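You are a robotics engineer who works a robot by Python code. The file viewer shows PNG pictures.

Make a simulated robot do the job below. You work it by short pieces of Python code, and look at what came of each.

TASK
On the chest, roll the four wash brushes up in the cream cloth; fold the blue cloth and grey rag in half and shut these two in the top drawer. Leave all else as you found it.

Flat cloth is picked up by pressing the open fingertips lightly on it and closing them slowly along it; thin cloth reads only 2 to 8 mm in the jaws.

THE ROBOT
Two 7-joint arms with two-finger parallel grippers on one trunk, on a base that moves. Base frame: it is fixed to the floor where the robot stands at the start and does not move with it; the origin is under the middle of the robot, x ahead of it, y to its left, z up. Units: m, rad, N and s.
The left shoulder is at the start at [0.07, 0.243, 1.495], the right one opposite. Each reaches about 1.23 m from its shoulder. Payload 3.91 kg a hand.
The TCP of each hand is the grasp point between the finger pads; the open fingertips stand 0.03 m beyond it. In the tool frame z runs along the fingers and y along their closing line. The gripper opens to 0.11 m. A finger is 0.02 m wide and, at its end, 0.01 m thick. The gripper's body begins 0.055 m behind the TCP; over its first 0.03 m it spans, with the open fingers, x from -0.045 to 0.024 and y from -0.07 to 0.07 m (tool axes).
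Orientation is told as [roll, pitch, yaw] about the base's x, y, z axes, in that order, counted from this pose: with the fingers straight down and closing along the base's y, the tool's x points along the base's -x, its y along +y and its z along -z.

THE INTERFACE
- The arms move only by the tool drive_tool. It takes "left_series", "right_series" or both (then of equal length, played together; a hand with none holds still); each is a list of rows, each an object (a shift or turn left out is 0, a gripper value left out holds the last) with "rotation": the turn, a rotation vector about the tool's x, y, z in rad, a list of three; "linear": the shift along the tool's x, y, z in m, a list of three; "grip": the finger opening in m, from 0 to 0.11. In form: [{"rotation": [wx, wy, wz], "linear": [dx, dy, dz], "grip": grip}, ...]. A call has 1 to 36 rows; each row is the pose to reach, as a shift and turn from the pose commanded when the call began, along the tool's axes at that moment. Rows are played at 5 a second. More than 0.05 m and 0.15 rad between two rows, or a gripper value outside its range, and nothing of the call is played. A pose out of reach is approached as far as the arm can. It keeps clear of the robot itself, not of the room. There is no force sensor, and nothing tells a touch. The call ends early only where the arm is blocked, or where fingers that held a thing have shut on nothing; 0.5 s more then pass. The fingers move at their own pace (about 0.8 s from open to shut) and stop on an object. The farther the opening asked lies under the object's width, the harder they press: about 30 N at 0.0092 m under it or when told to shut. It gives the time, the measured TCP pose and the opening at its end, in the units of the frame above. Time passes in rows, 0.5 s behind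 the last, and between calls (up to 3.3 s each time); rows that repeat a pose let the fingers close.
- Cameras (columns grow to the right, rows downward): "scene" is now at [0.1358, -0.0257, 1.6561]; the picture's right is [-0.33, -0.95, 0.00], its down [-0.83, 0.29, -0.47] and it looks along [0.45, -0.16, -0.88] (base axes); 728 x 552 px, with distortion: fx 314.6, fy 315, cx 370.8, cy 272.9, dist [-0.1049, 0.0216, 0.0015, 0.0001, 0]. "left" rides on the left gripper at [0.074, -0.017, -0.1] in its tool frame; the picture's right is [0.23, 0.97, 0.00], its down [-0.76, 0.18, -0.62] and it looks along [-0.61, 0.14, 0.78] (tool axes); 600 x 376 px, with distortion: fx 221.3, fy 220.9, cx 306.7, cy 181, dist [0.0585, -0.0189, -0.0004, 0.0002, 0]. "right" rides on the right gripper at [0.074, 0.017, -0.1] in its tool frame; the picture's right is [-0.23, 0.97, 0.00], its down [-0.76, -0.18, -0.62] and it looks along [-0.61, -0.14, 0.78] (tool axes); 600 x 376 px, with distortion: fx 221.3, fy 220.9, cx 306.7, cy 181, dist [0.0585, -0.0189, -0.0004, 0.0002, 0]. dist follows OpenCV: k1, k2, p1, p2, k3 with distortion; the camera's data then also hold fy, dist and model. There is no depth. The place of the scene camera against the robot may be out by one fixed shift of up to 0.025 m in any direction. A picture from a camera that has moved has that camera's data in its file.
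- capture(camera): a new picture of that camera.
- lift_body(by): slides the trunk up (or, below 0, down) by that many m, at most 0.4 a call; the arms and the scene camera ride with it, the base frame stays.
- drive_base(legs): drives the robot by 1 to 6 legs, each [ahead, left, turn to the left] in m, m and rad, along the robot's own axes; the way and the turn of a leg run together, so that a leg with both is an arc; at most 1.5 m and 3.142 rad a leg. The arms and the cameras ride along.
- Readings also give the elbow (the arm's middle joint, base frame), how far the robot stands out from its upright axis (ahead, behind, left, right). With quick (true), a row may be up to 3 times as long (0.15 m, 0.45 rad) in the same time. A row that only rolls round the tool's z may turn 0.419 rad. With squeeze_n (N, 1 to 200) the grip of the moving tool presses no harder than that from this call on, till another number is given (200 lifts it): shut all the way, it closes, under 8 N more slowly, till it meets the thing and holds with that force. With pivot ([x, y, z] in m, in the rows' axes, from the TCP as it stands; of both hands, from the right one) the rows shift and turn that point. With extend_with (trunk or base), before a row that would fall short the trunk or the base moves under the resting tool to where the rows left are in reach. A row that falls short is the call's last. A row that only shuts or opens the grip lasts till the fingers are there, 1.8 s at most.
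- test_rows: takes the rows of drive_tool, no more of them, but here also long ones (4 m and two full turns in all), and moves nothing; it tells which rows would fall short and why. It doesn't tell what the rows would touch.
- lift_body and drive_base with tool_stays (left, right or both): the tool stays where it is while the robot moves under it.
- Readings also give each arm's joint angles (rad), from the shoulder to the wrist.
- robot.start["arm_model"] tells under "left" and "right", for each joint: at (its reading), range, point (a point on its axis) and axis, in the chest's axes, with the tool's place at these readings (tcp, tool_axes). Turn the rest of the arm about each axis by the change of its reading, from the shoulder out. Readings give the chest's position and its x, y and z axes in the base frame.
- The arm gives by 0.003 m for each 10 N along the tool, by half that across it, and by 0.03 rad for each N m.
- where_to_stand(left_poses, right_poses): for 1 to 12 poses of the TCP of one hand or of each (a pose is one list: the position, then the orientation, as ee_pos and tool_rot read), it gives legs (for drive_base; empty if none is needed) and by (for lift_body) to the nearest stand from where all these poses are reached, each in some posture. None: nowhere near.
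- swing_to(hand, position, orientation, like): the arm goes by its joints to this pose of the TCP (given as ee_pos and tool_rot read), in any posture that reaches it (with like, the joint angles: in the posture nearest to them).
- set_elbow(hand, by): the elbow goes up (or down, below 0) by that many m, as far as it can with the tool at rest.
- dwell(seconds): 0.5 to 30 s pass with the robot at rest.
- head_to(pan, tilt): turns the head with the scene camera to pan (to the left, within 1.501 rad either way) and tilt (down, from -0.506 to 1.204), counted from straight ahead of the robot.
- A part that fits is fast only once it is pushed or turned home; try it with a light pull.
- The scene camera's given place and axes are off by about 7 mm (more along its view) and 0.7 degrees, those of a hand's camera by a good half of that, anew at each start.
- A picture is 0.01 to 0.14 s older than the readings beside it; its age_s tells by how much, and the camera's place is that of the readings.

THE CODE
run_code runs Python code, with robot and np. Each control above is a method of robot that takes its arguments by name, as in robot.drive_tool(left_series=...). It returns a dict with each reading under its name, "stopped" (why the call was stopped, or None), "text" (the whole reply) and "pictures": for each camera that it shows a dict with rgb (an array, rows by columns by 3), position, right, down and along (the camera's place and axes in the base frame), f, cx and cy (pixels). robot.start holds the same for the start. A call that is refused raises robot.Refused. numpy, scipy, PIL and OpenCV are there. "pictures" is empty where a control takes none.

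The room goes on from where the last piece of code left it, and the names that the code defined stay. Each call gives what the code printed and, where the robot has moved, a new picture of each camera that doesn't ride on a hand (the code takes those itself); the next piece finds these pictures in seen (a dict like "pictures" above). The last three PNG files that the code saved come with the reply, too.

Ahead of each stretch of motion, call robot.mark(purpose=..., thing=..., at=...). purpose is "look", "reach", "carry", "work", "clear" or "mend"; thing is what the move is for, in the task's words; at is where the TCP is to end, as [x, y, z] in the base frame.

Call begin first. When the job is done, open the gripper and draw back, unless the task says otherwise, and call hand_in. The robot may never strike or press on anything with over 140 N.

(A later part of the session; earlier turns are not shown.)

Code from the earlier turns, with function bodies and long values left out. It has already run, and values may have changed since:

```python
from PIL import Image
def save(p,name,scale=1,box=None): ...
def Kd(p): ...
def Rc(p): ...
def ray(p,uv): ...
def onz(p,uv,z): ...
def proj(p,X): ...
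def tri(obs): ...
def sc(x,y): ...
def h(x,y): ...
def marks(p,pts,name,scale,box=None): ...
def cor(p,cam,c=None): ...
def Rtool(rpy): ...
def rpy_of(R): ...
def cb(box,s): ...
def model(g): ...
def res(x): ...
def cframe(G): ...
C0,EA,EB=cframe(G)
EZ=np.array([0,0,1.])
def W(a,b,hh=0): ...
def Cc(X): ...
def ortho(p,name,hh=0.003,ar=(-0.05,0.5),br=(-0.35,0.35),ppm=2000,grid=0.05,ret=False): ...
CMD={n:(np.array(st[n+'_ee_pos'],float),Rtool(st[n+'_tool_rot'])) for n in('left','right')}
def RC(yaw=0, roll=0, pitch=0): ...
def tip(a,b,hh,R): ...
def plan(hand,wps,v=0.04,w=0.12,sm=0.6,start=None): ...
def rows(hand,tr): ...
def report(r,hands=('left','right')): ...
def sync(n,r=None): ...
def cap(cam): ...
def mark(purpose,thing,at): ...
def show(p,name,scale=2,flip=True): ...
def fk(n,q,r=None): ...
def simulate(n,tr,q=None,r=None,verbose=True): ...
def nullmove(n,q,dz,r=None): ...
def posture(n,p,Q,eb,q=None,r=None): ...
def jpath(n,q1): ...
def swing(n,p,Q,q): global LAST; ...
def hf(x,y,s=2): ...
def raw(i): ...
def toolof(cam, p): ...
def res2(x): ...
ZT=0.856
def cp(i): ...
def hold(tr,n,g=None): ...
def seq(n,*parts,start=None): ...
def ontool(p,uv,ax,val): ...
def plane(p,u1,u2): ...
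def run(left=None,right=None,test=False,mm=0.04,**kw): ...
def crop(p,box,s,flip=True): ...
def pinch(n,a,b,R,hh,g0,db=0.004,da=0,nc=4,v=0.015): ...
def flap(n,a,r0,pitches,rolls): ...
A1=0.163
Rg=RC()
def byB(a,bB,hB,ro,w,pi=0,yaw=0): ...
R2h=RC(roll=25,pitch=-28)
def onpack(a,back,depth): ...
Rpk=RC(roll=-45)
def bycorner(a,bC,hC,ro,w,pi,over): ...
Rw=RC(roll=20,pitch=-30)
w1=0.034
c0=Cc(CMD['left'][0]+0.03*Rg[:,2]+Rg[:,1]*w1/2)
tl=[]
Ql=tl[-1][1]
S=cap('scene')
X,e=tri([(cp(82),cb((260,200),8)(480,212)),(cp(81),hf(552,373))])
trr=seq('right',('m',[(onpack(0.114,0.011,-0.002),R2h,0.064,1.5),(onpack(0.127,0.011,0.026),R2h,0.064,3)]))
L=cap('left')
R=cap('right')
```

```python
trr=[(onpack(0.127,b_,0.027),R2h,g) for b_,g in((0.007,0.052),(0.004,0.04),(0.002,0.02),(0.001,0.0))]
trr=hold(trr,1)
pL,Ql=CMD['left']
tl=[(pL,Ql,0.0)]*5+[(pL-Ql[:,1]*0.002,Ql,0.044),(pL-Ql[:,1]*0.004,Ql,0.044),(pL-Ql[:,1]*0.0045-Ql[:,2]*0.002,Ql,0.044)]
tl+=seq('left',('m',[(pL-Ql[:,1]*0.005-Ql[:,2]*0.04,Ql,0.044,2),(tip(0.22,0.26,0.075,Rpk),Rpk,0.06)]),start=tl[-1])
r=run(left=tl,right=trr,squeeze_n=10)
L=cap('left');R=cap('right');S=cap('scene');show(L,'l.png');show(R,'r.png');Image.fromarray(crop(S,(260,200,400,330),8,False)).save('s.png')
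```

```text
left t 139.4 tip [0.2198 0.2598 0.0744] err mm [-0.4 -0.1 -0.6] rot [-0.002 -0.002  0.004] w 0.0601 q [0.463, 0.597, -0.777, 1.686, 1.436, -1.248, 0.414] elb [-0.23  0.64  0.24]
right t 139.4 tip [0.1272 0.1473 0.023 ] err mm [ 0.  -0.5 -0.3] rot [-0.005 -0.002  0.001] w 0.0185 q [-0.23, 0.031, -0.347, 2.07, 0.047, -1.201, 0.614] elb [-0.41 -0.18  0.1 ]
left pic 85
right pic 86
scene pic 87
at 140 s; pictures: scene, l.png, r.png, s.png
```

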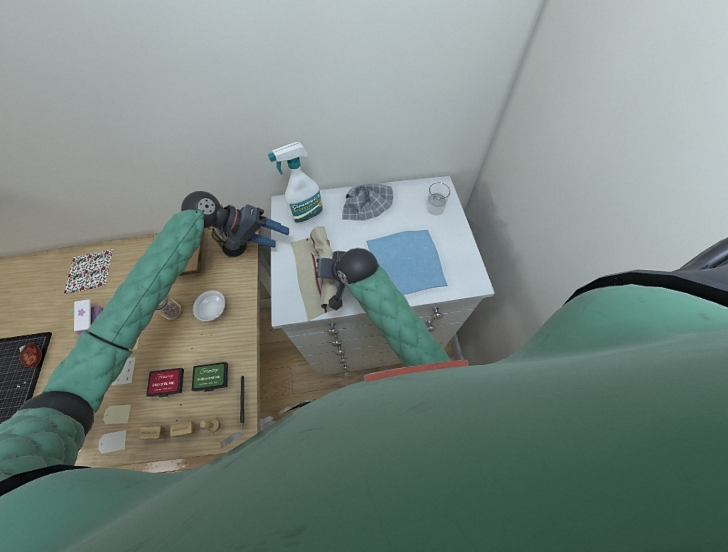

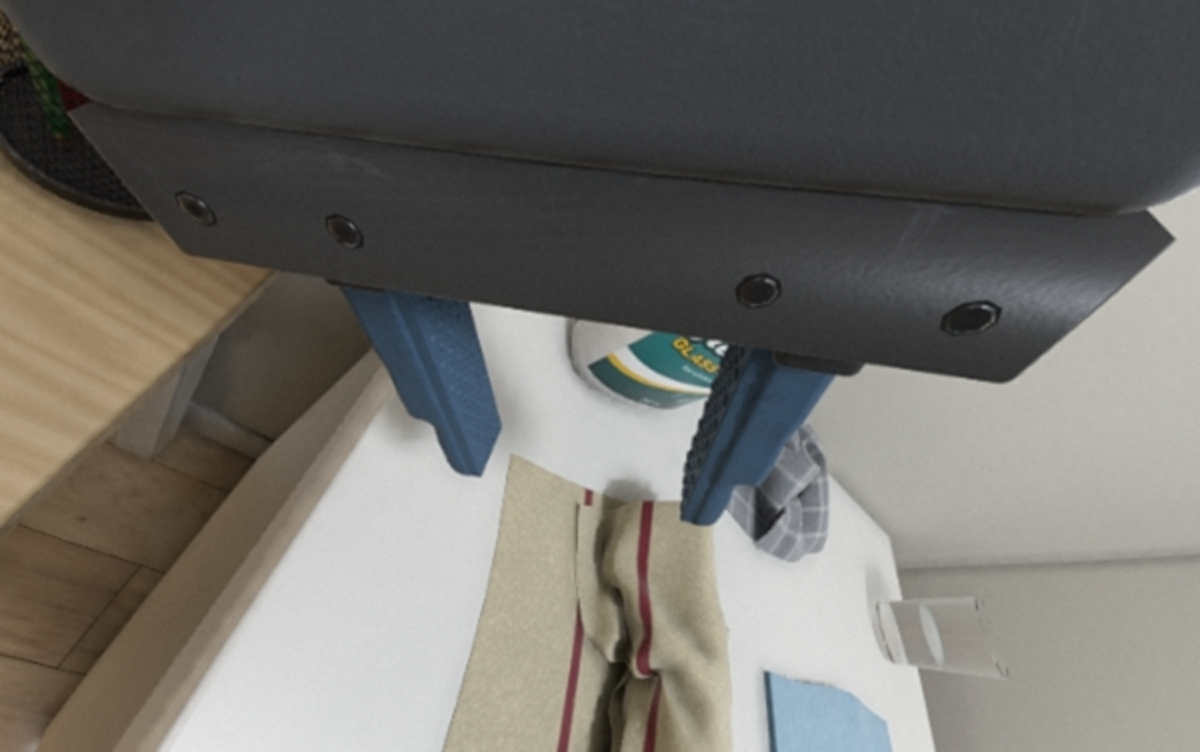

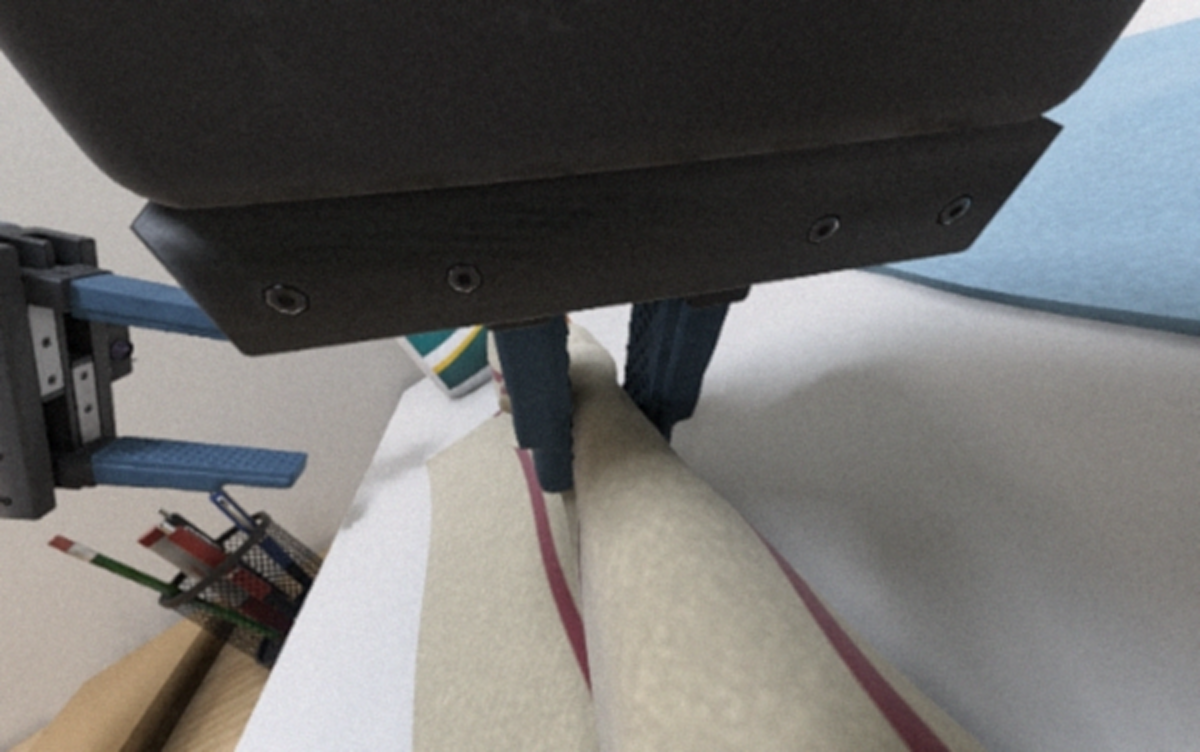

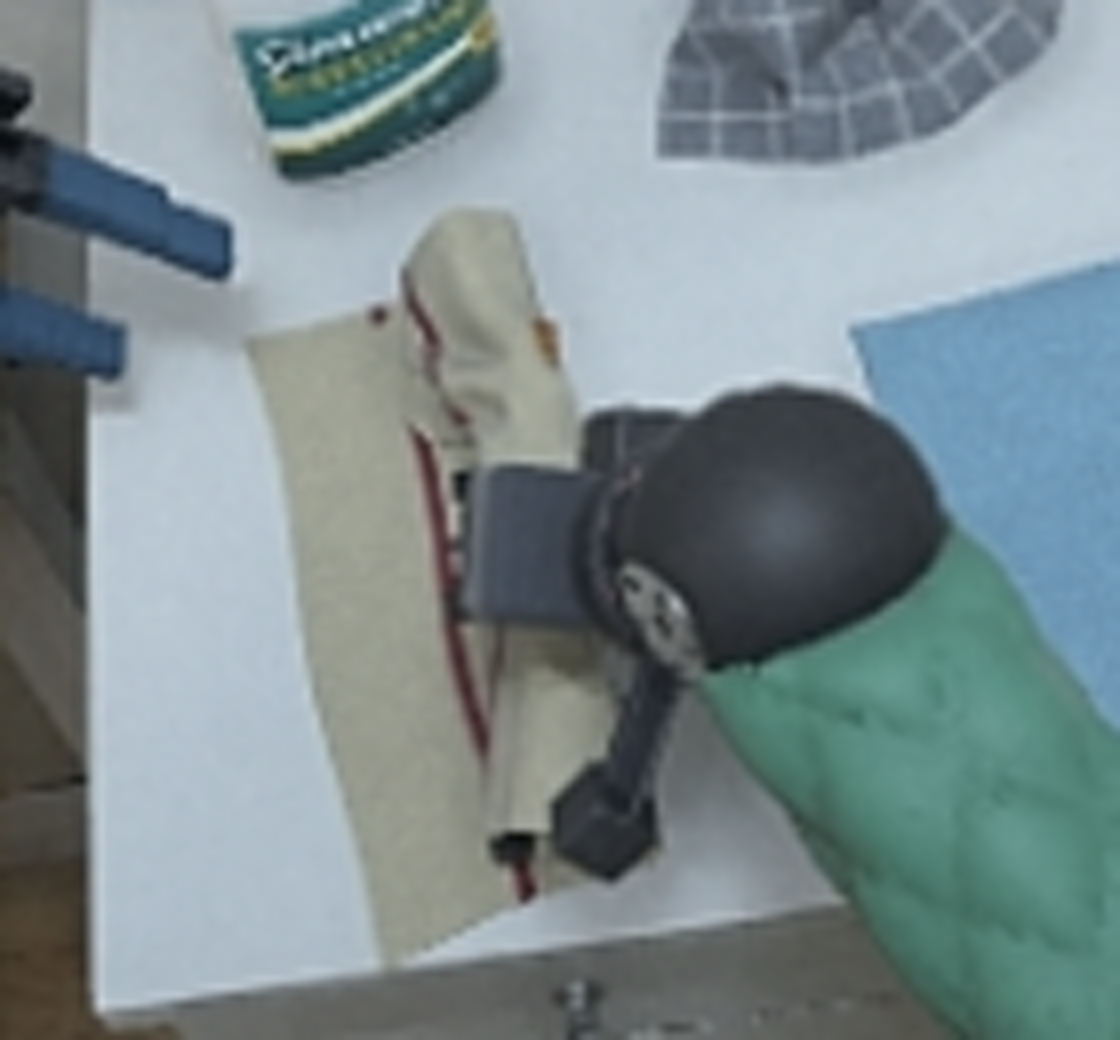

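```python
c0=Cc(CMD['right'][0]+0.03*R2h[:,2])
trr=[]
for s in (0.04,0.14,0.26,0.38,0.5,0.62,0.74,0.86,0.96,1):
    Q=RC(roll=25-65*s,pitch=-28);trr.append((tip(c0[0]+0.004*s,c0[1]+0.010*s,c0[2]-0.003*np.sin(np.pi*s),Q),Q,0.0))
mark('work','roll the cream cloth up',trr[-1][0])
r=run(right=trr)
L=cap('left');R=cap('right');S=cap('scene');show(L,'l.png');show(R,'r.png');Image.fromarray(crop(S,(260,200,400,330),8,False)).save('s.png')
```

```text
right t 142.0 tip [0.1309 0.1582 0.0232] err mm [-0.1  0.4 -0.2] rot [-0.005 -0.003 -0.002] w 0.0184 q [-0.019, -0.098, -0.649, 1.749, -0.948, -1.805, 0.431] elb [-0.32 -0.08  0.1 ]
left pic 88
right pic 89
scene pic 90
at 142 s; pictures: scene, l.png, r.png, s.png
```

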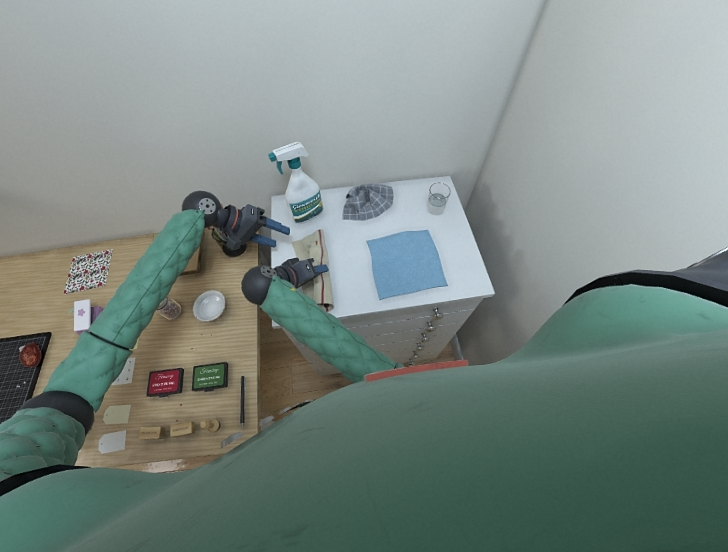

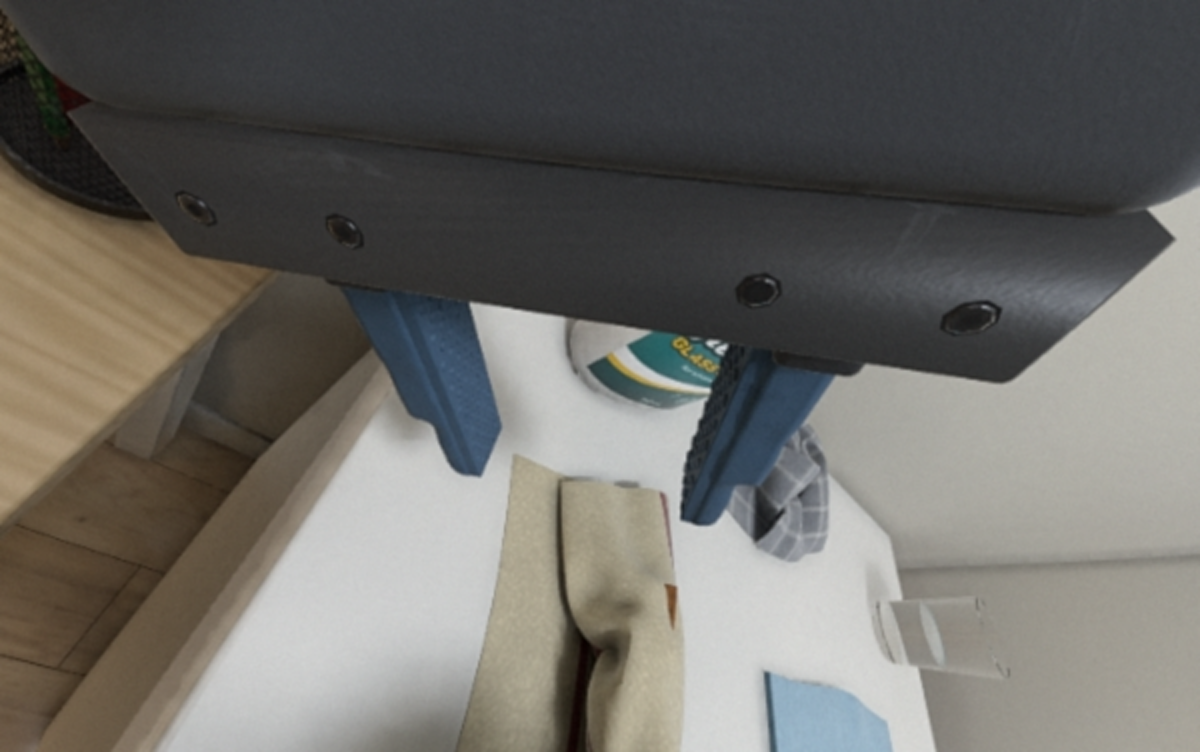

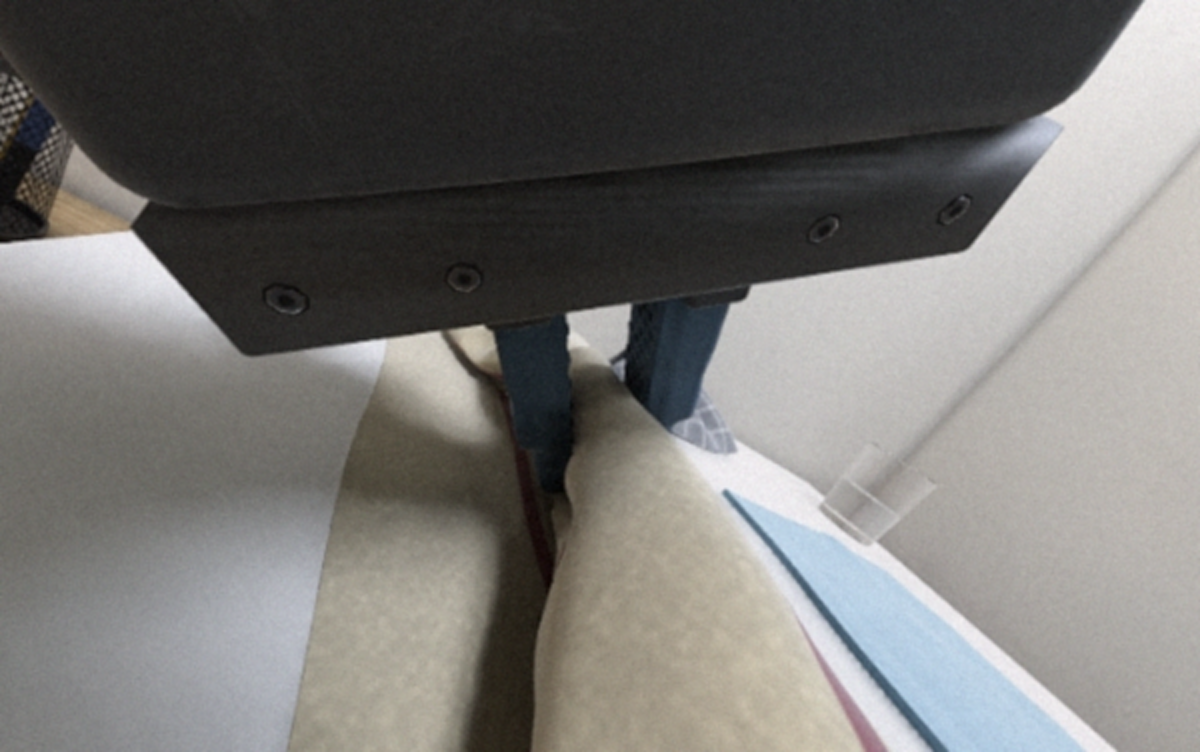

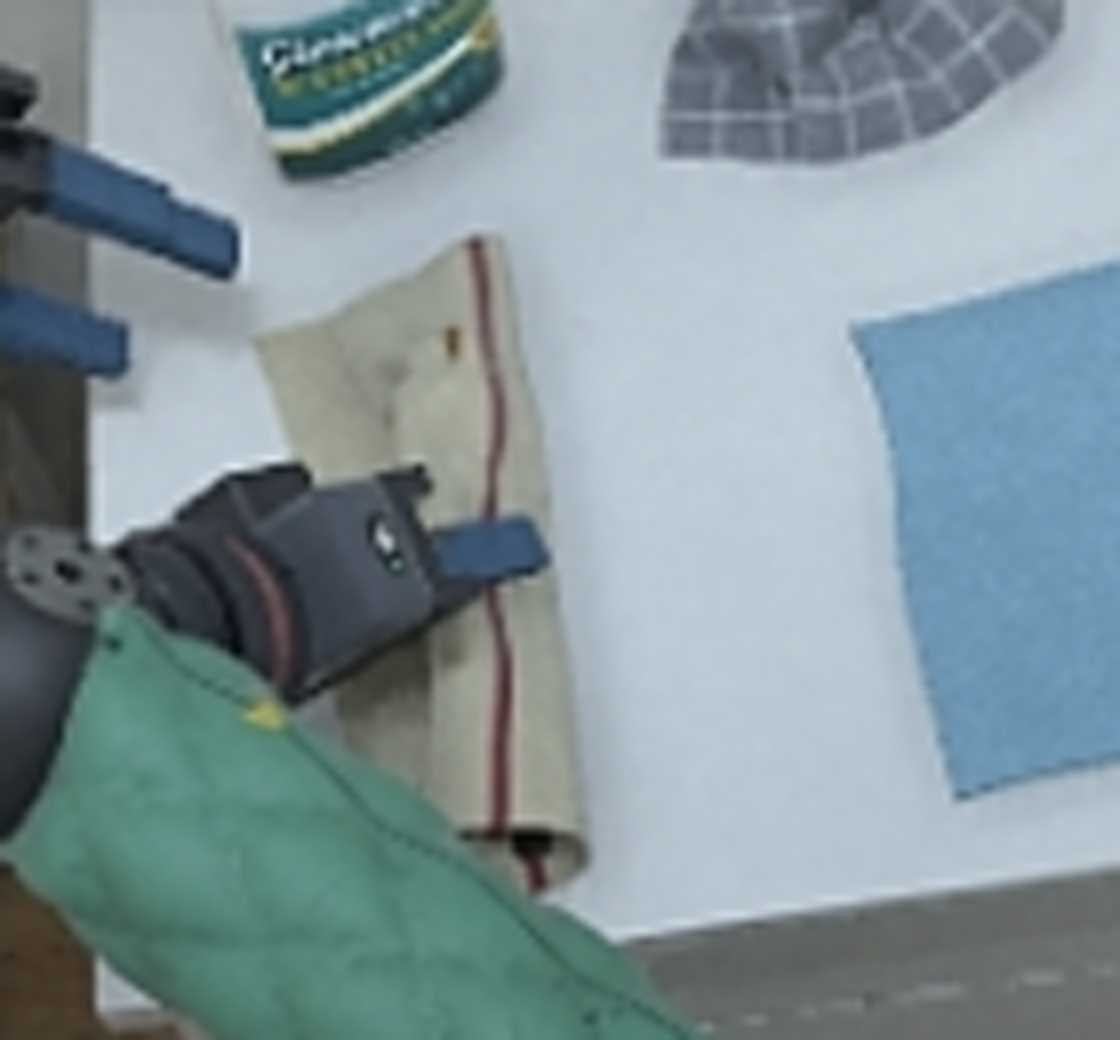

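```python
pR,Qr=CMD['right']
trr=[(pR+0.003*EZ+0.002*EB,Qr,0.07),(pR+0.009*EZ+0.006*EB,Qr,0.07),(pR+0.018*EZ+0.012*EB,Qr,0.07),(pR+0.028*EZ+0.018*EB,Qr,0.07)]
Ra=RC(roll=-22,pitch=-28)
trr+=seq('right',('m',[(tip(0.10,0.165,0.085,Ra),Ra,0.07,2),(tip(0.02,0.075,0.06,Rw),Rw,0.06)]),start=trr[-1])
simulate('right',trr)
mark('clear','cream cloth',trr[-1][0])
r=run(right=trr,squeeze_n=200)
L=cap('left');R=cap('right');S=cap('scene');show(L,'l.png');show(R,'r.png');ortho(S,'s.png',0.012,(-0.02,0.3),(0.06,0.32),3500,0.02)
```

```text
right sim end q [-0.47  0.06 -0.32  2.31 -0.05 -1.22  0.56] elbow [-0.527 -0.214  0.141] min b -0.214 min h 0.103 max err 0.0001 margin [0.68 0.27 1.91 0.21 1.9  0.17 2.44]
right t 145.4 tip [0.0206 0.0748 0.0599] err mm [ 0.6 -0.3 -0.1] rot [ 0.001  0.002 -0.002] w 0.0599 q [-0.468, 0.079, -0.335, 2.314, -0.059, -1.223, 0.588] elb [-0.52 -0.23  0.14]
left pic 91
right pic 92
scene pic 93
at 145 s; pictures: scene, l.png, r.png, s.png
```

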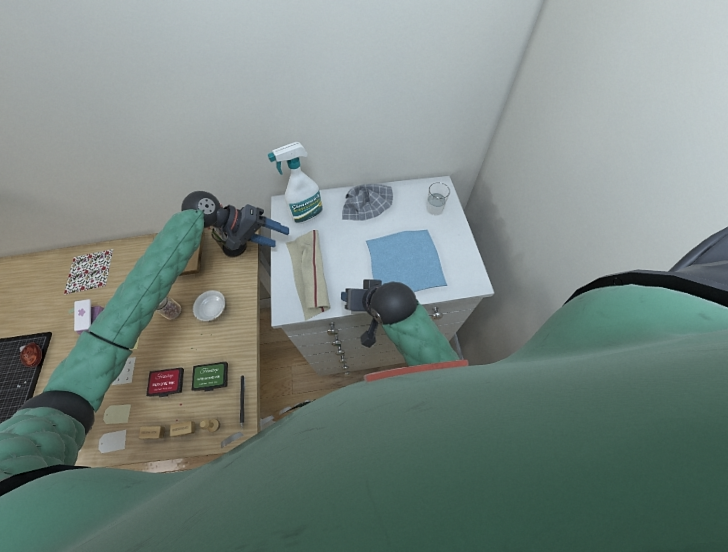

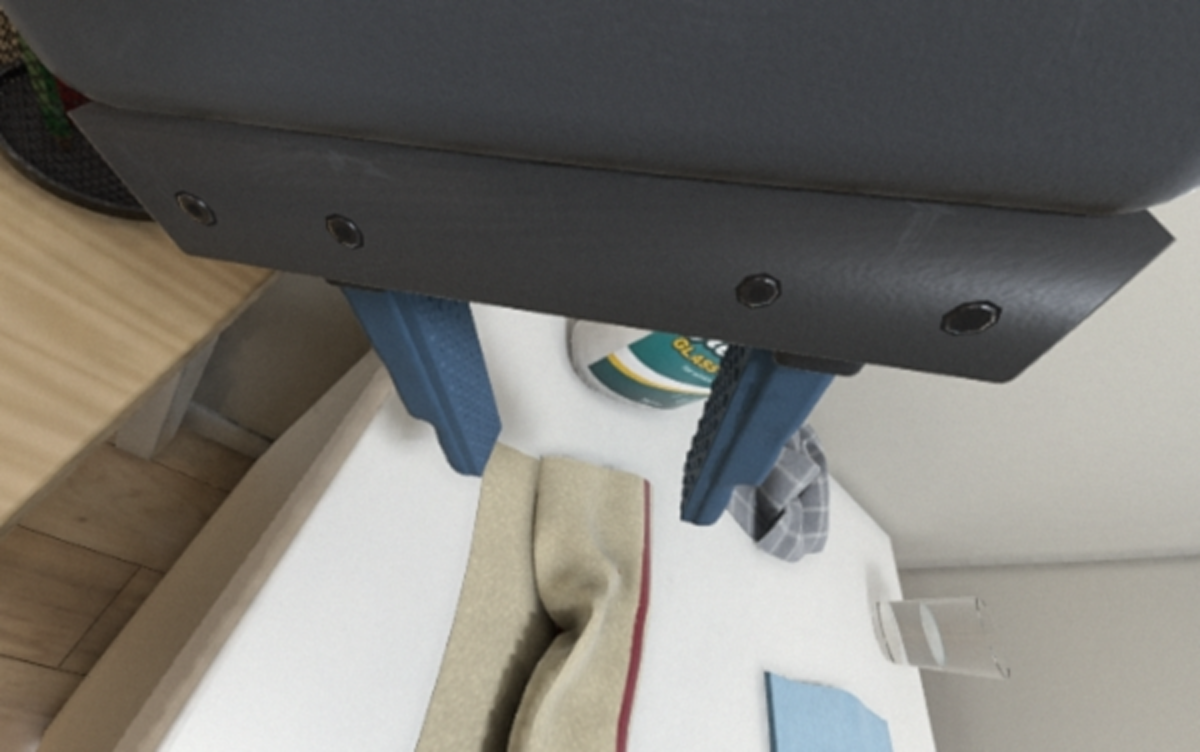

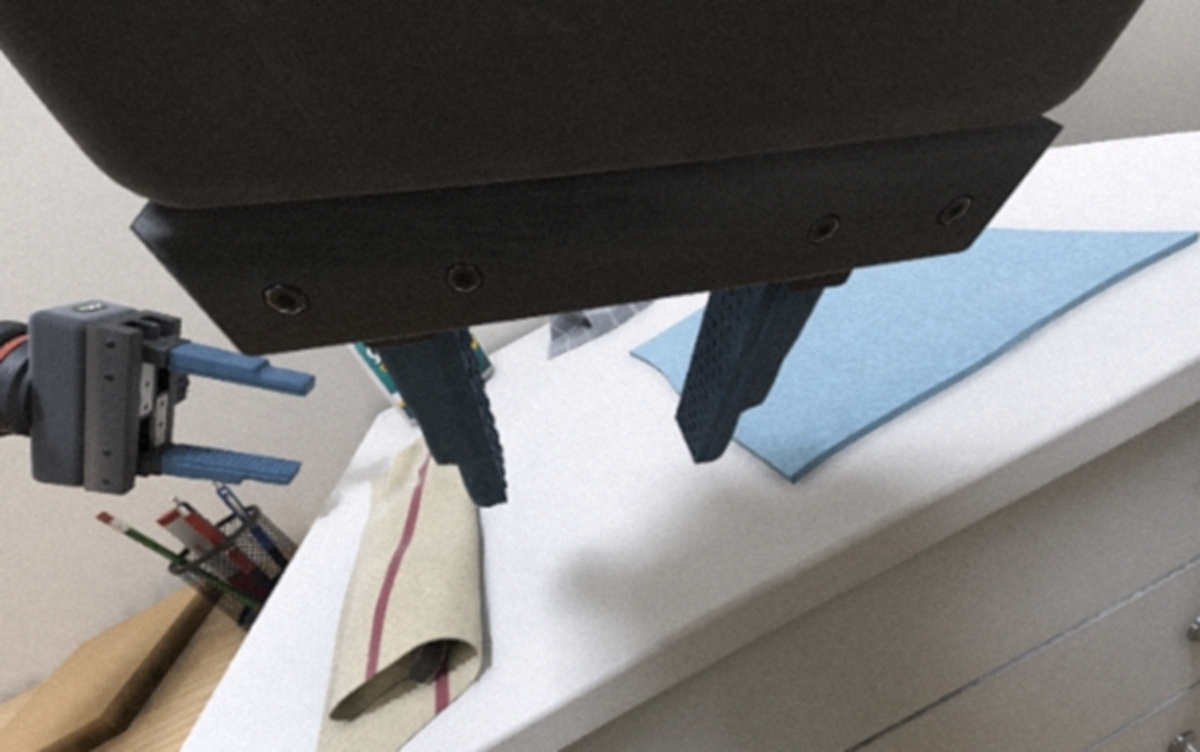

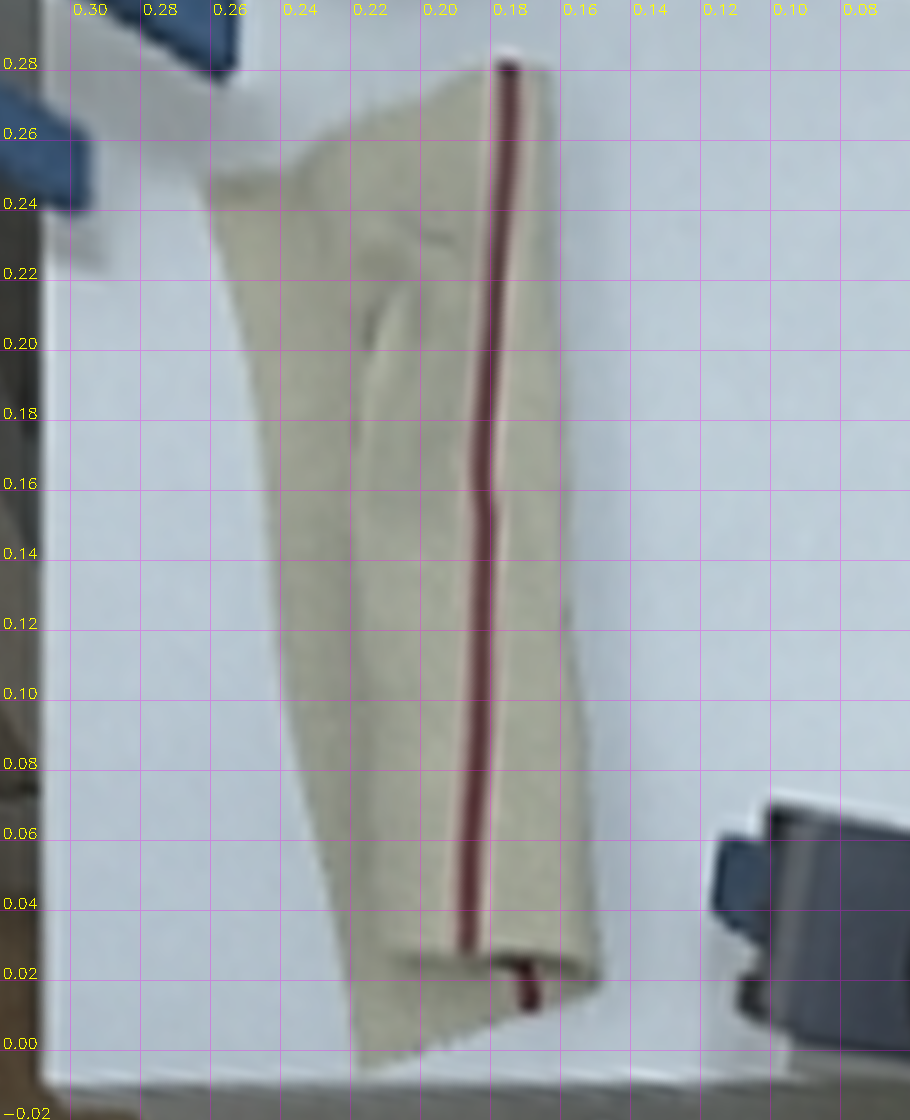

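```python
im=crop(raw(92),(150,295,260,376),11).astype(float)
im=np.clip((im/255)**0.55*255*1.1,0,255).astype(np.uint8);Image.fromarray(im).save('r.png')
Image.fromarray(crop(raw(91),(200,210,340,376),6)).save('l.png')
```

```text
at 145 s; pictures: r.png, l.png
```

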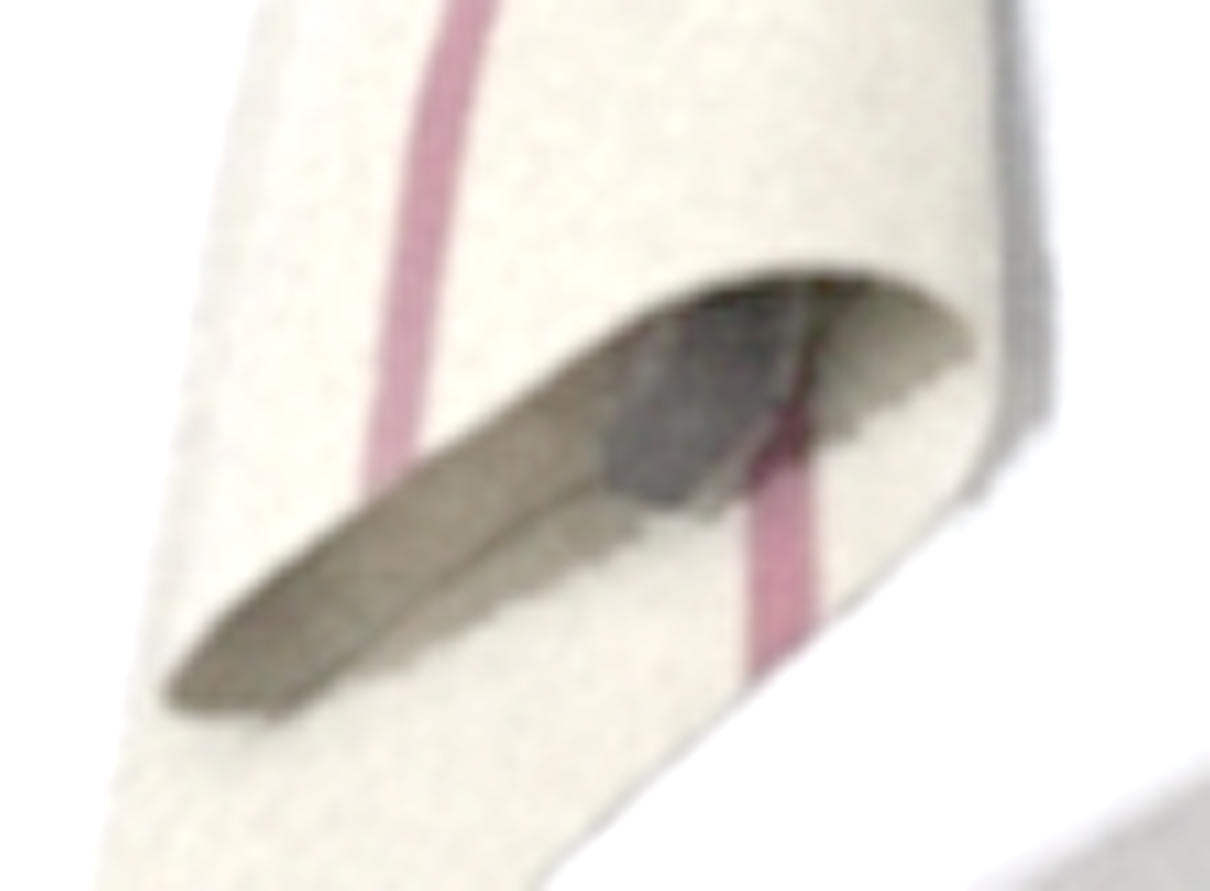

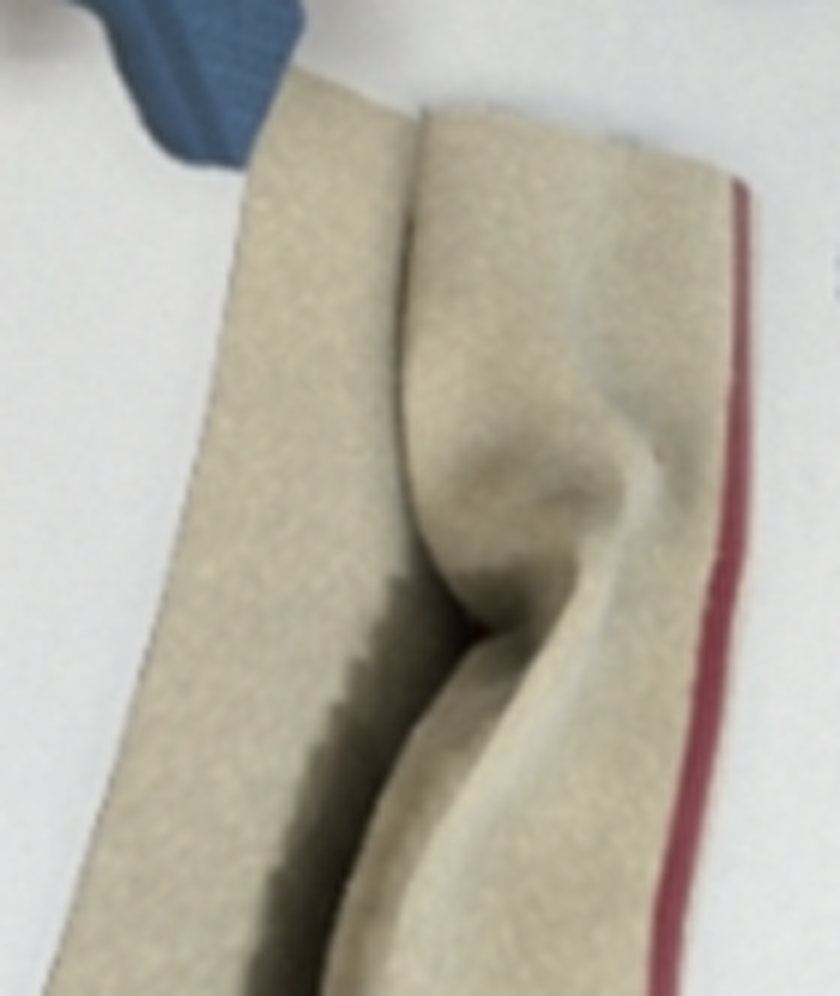

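```python
print('black end',Cc(onz(cp(92),hf(418,680),ZT+0.012)),Cc(onz(cp(92),hf(418,680),ZT+0.02)))
A1=0.152
Rg2=RC(roll=4)
tl=seq('left',('m',[(tip(0.175,0.2,0.068,RC(roll=-12)),RC(roll=-12),0.09),(tip(A1,0.187,0.045,Rg),Rg,0.09),(tip(A1,0.187,0.0085,Rg),Rg,0.09,2.5)]))
tl+=[(tip(A1,b_,0.0085,Rg),Rg,g) for b_,g in((0.185,0.082),(0.182,0.072),(0.179,0.062),(0.177,0.052),(0.175,0.04),(0.173,0.025))]
mark('reach','rolled part of the cream cloth',tl[-1][0])
r=run(left=hold(tl,1,0.0),squeeze_n=8)
L=cap('left');R=cap('right');show(L,'l.png');show(R,'r.png')
```

```text
black end [0.0213 0.1723 0.012 ] [0.0133 0.1657 0.02  ]
left t 152.5 tip [0.1519 0.1721 0.008 ] err mm [-0.3 -0.9 -0.5] rot [0.003 0.001 0.002] w 0.02 q [0.6, 0.445, -1.189, 1.799, 0.712, -1.627, 0.974] elb [-0.15  0.57  0.23]
left pic 94
right pic 95
at 153 s; pictures: scene, l.png, r.png
```

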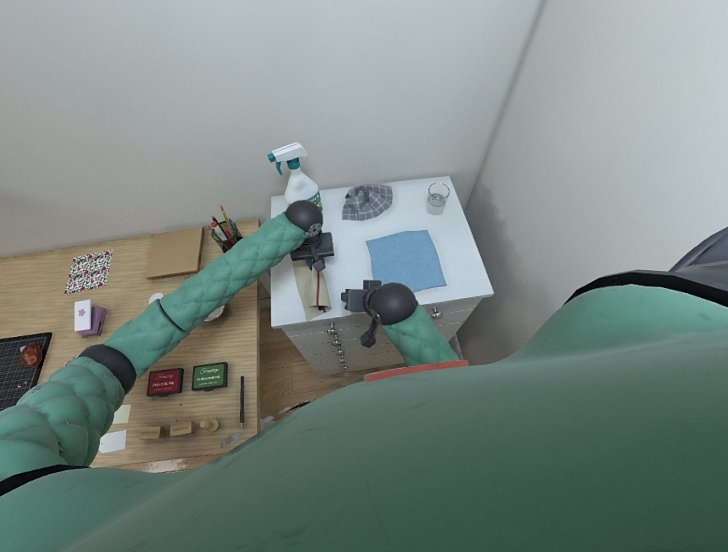

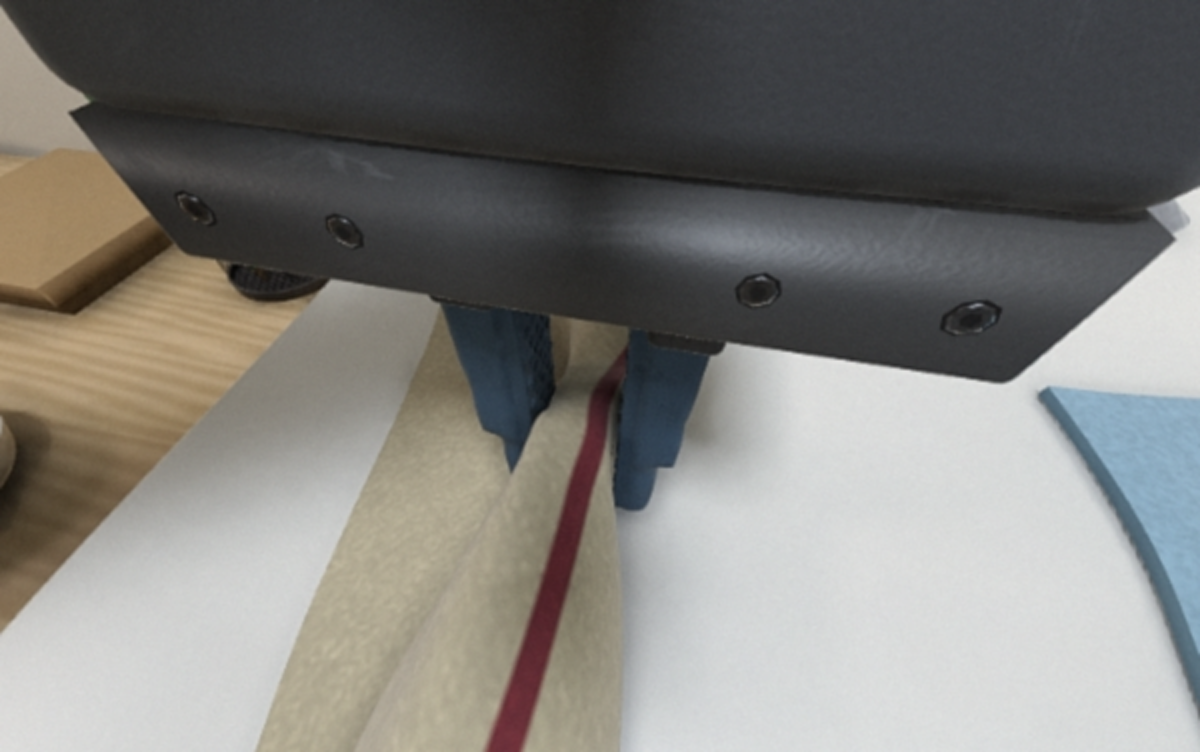

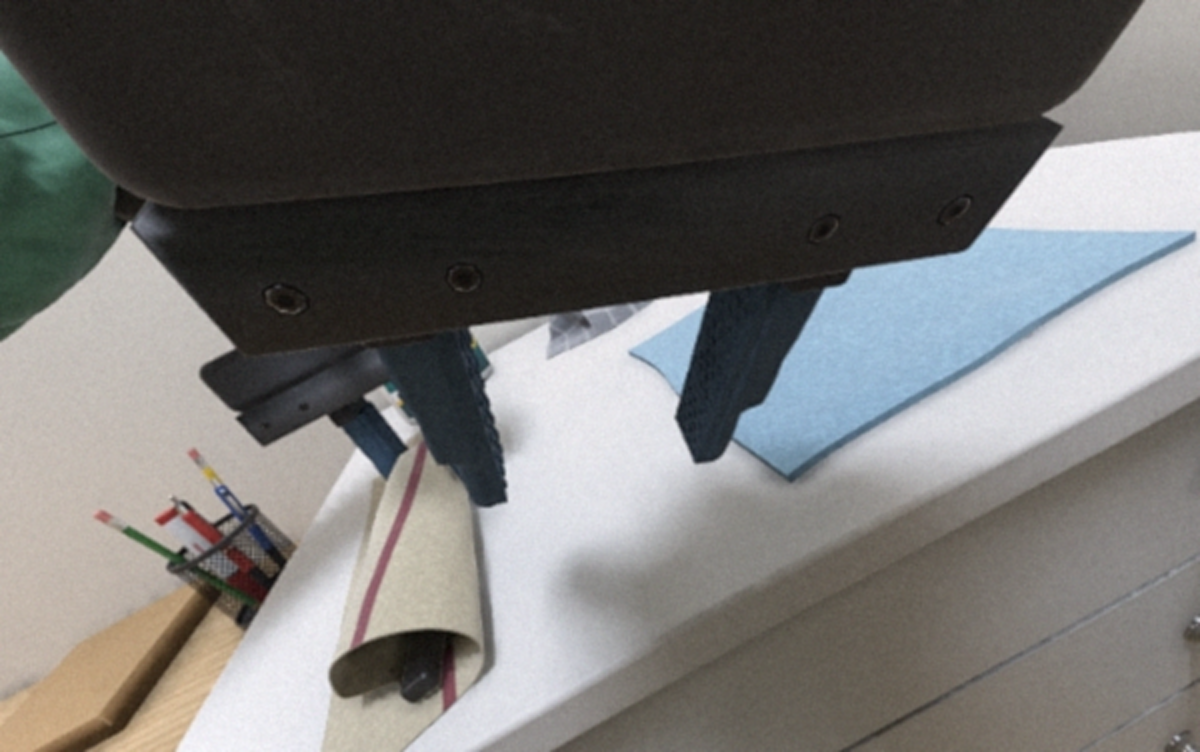

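```python
w1=0.02
c0=Cc(CMD['left'][0]+0.03*Rg[:,2]+Rg[:,1]*w1/2)
tl=[]
for s in (0.04,0.14,0.26,0.38,0.5,0.62,0.74,0.86,0.96,1):
    ro=-62*s;p,Q=byB(A1,c0[1]-0.008*s,0.0085+0.0075*np.sin(np.radians(-ro))/np.sin(np.radians(62)),ro,w1);tl.append((p,Q,0.0))
Ql=tl[-1][1];tipL=tl[-1][0]+0.03*Ql[:,2]
R2h=RC(roll=18,pitch=-28)
trr=seq('right',('h',3),('m',[(tip(0.06,0.13,0.08,R2h),R2h,0.075,3),(tip(0.098,0.178,0.058,R2h),R2h,0.075,3)]))
simulate('left',tl);simulate('right',trr);print(Cc(tipL))
mark('work','roll the cream cloth up',tl[-1][0])
r=run(left=tl,right=trr)
L=cap('left');R=cap('right');S=cap('scene');show(L,'l.png');show(R,'r.png');Image.fromarray(crop(S,(260,200,400,330),8,False)).save('s.png')
```

```text
left sim end q [ 0.31  0.53 -0.79  1.65  1.64 -1.08  0.2 ] elbow [-0.287  0.597  0.192] min b 0.573 min h 0.192 max err 0.0 margin [1.46 0.85 1.4  0.71 1.22 0.42 2.06]
right sim end q [-0.23 -0.07 -0.41  2.11 -0.16 -1.34  0.6 ] elbow [-0.421 -0.126  0.108] min b -0.225 min h 0.108 max err 0.0 margin [0.7  0.34 2.15 0.21 2.71 0.64 2.4 ]
[0.152  0.1703 0.0248]
left t 155.2 tip [0.1525 0.1705 0.0246] err mm [ 0.5  0.2 -0.3] rot [-0.004  0.001 -0.001] w 0.02 q [0.307, 0.538, -0.792, 1.667, 1.635, -1.072, 0.213] elb [-0.29  0.6   0.19]
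right t 155.2 tip [0.0985 0.1773 0.0578] err mm [ 0.3 -0.7 -0.3] rot [-0.001 -0.003 -0.004] w 0.0749 q [-0.243, -0.058, -0.419, 2.128, -0.162, -1.34, 0.607] elb [-0.42 -0.13  0.11]
left pic 96
right pic 97
scene pic 98
at 155 s; pictures: scene, l.png, r.png, s.png
```

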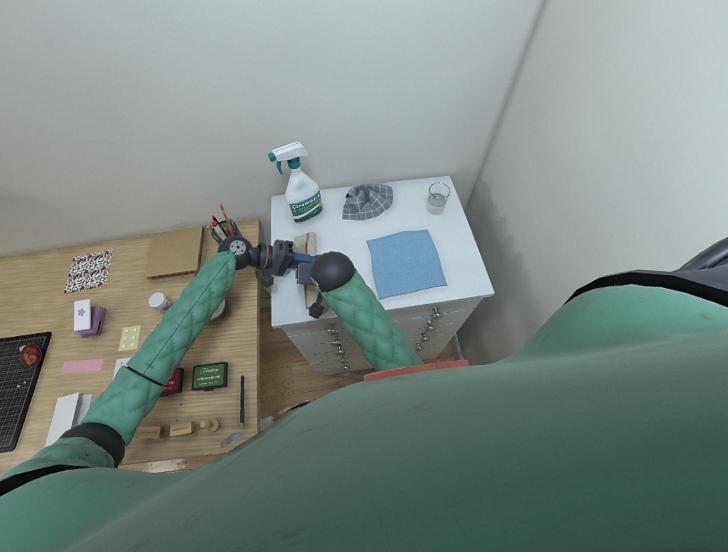

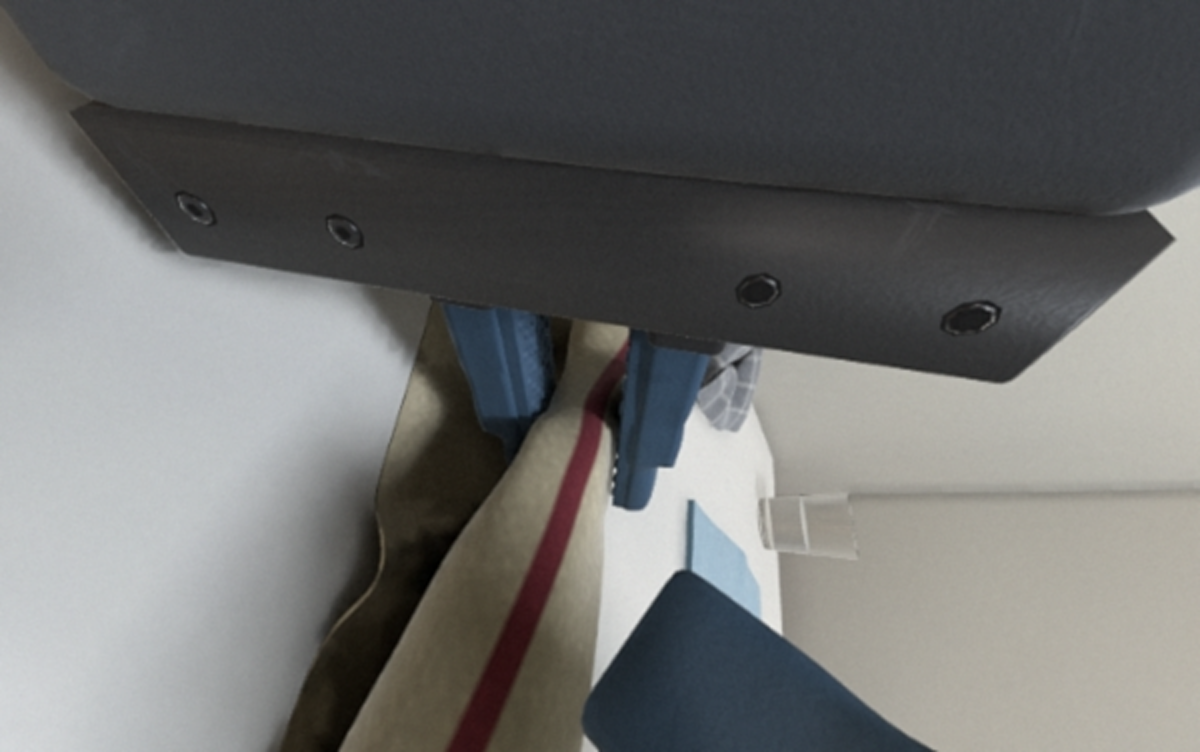

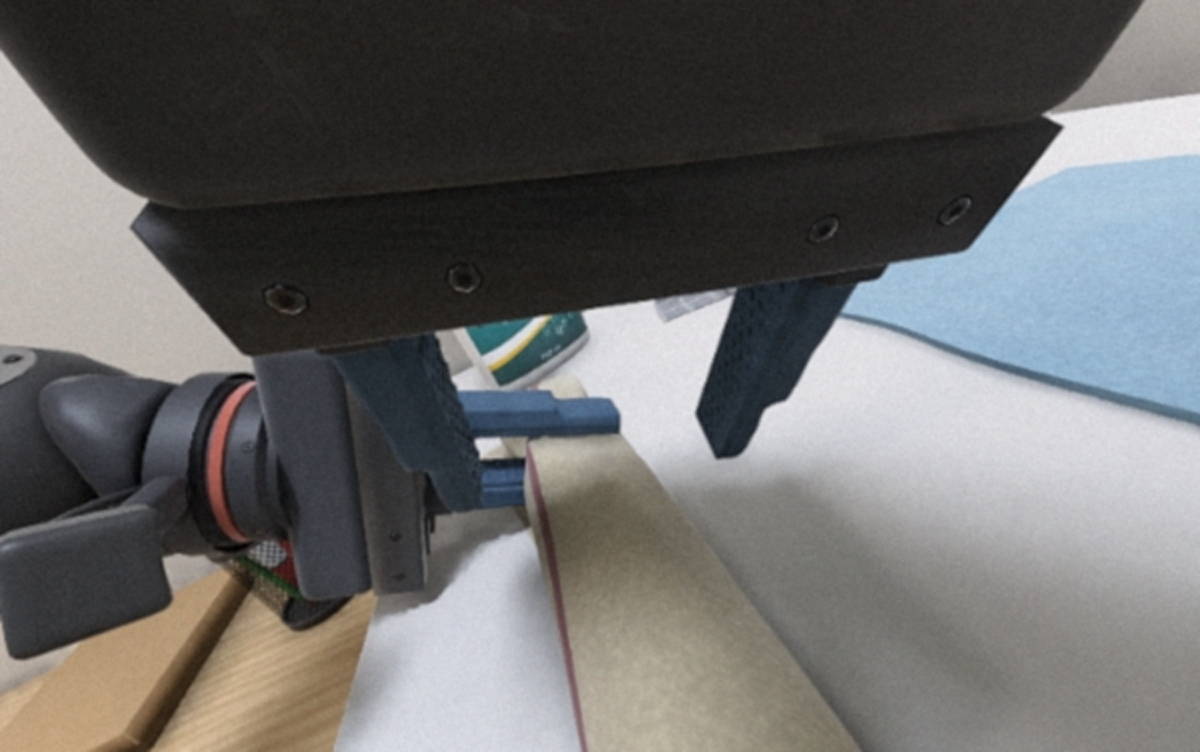

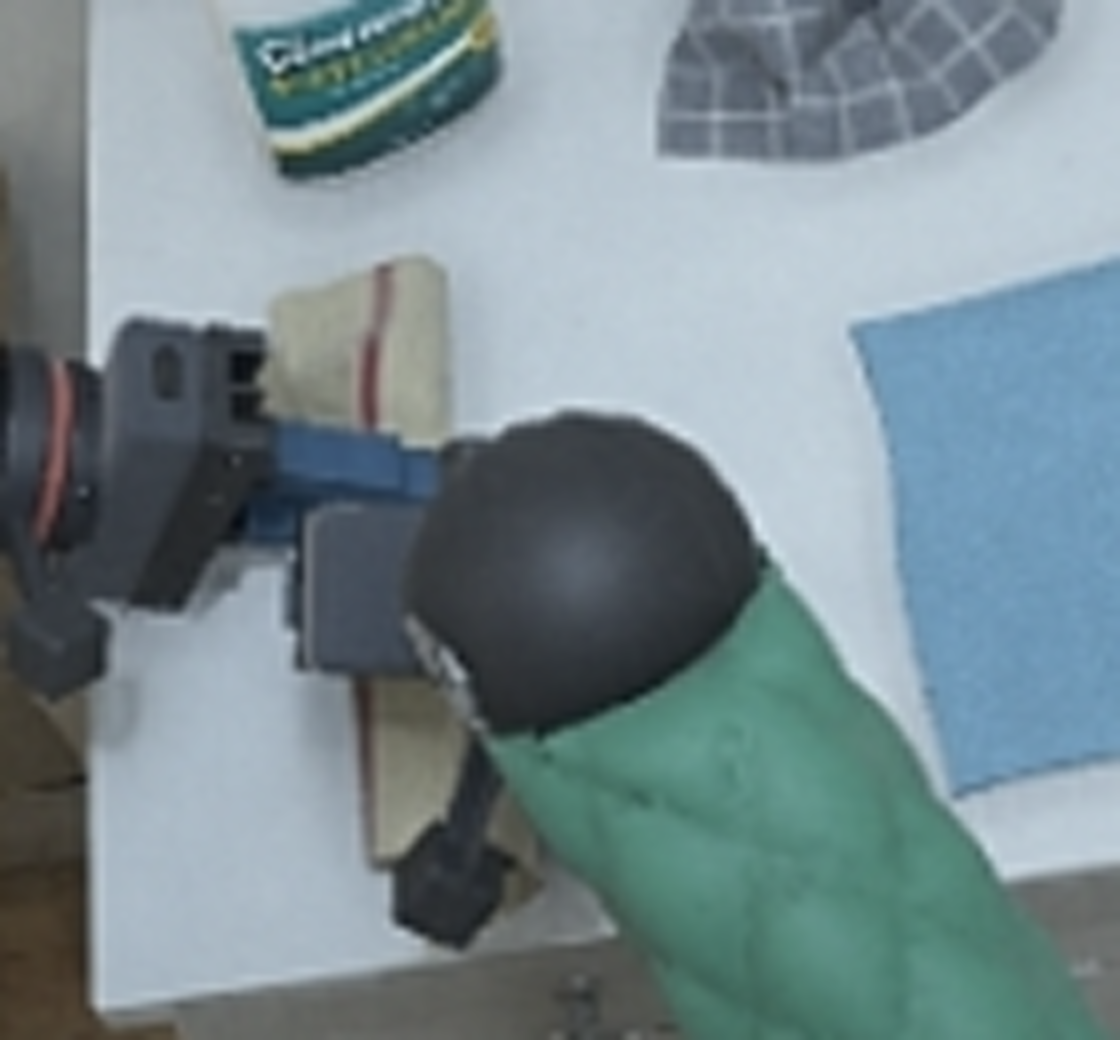

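```python
R2h=RC(roll=10,pitch=-28)
trr=seq('right',('m',[(tip(0.107,0.186,0.042,R2h),R2h,0.068,1.5),(tip(0.117,0.188,0.0185,R2h),R2h,0.068,2)]))
trr+=[(tip(0.117,b_,0.018,R2h),R2h,g) for b_,g in((0.187,0.056),(0.1855,0.044),(0.184,0.025),(0.183,0.0))]
r=run(right=hold(trr,1),squeeze_n=7)
L=cap('left');R=cap('right');show(L,'l.png');show(R,'r.png')
```

```text
right t 159.2 tip [0.1172 0.1831 0.018 ] err mm [0.2 0.1 0. ] rot [ 0.     0.001 -0.   ] w 0.0382 q [-0.194, -0.068, -0.445, 2.014, -0.274, -1.358, 0.604] elb [-0.4  -0.12  0.1 ]
left pic 99
right pic 100
at 159 s; pictures: scene, l.png, r.png
```

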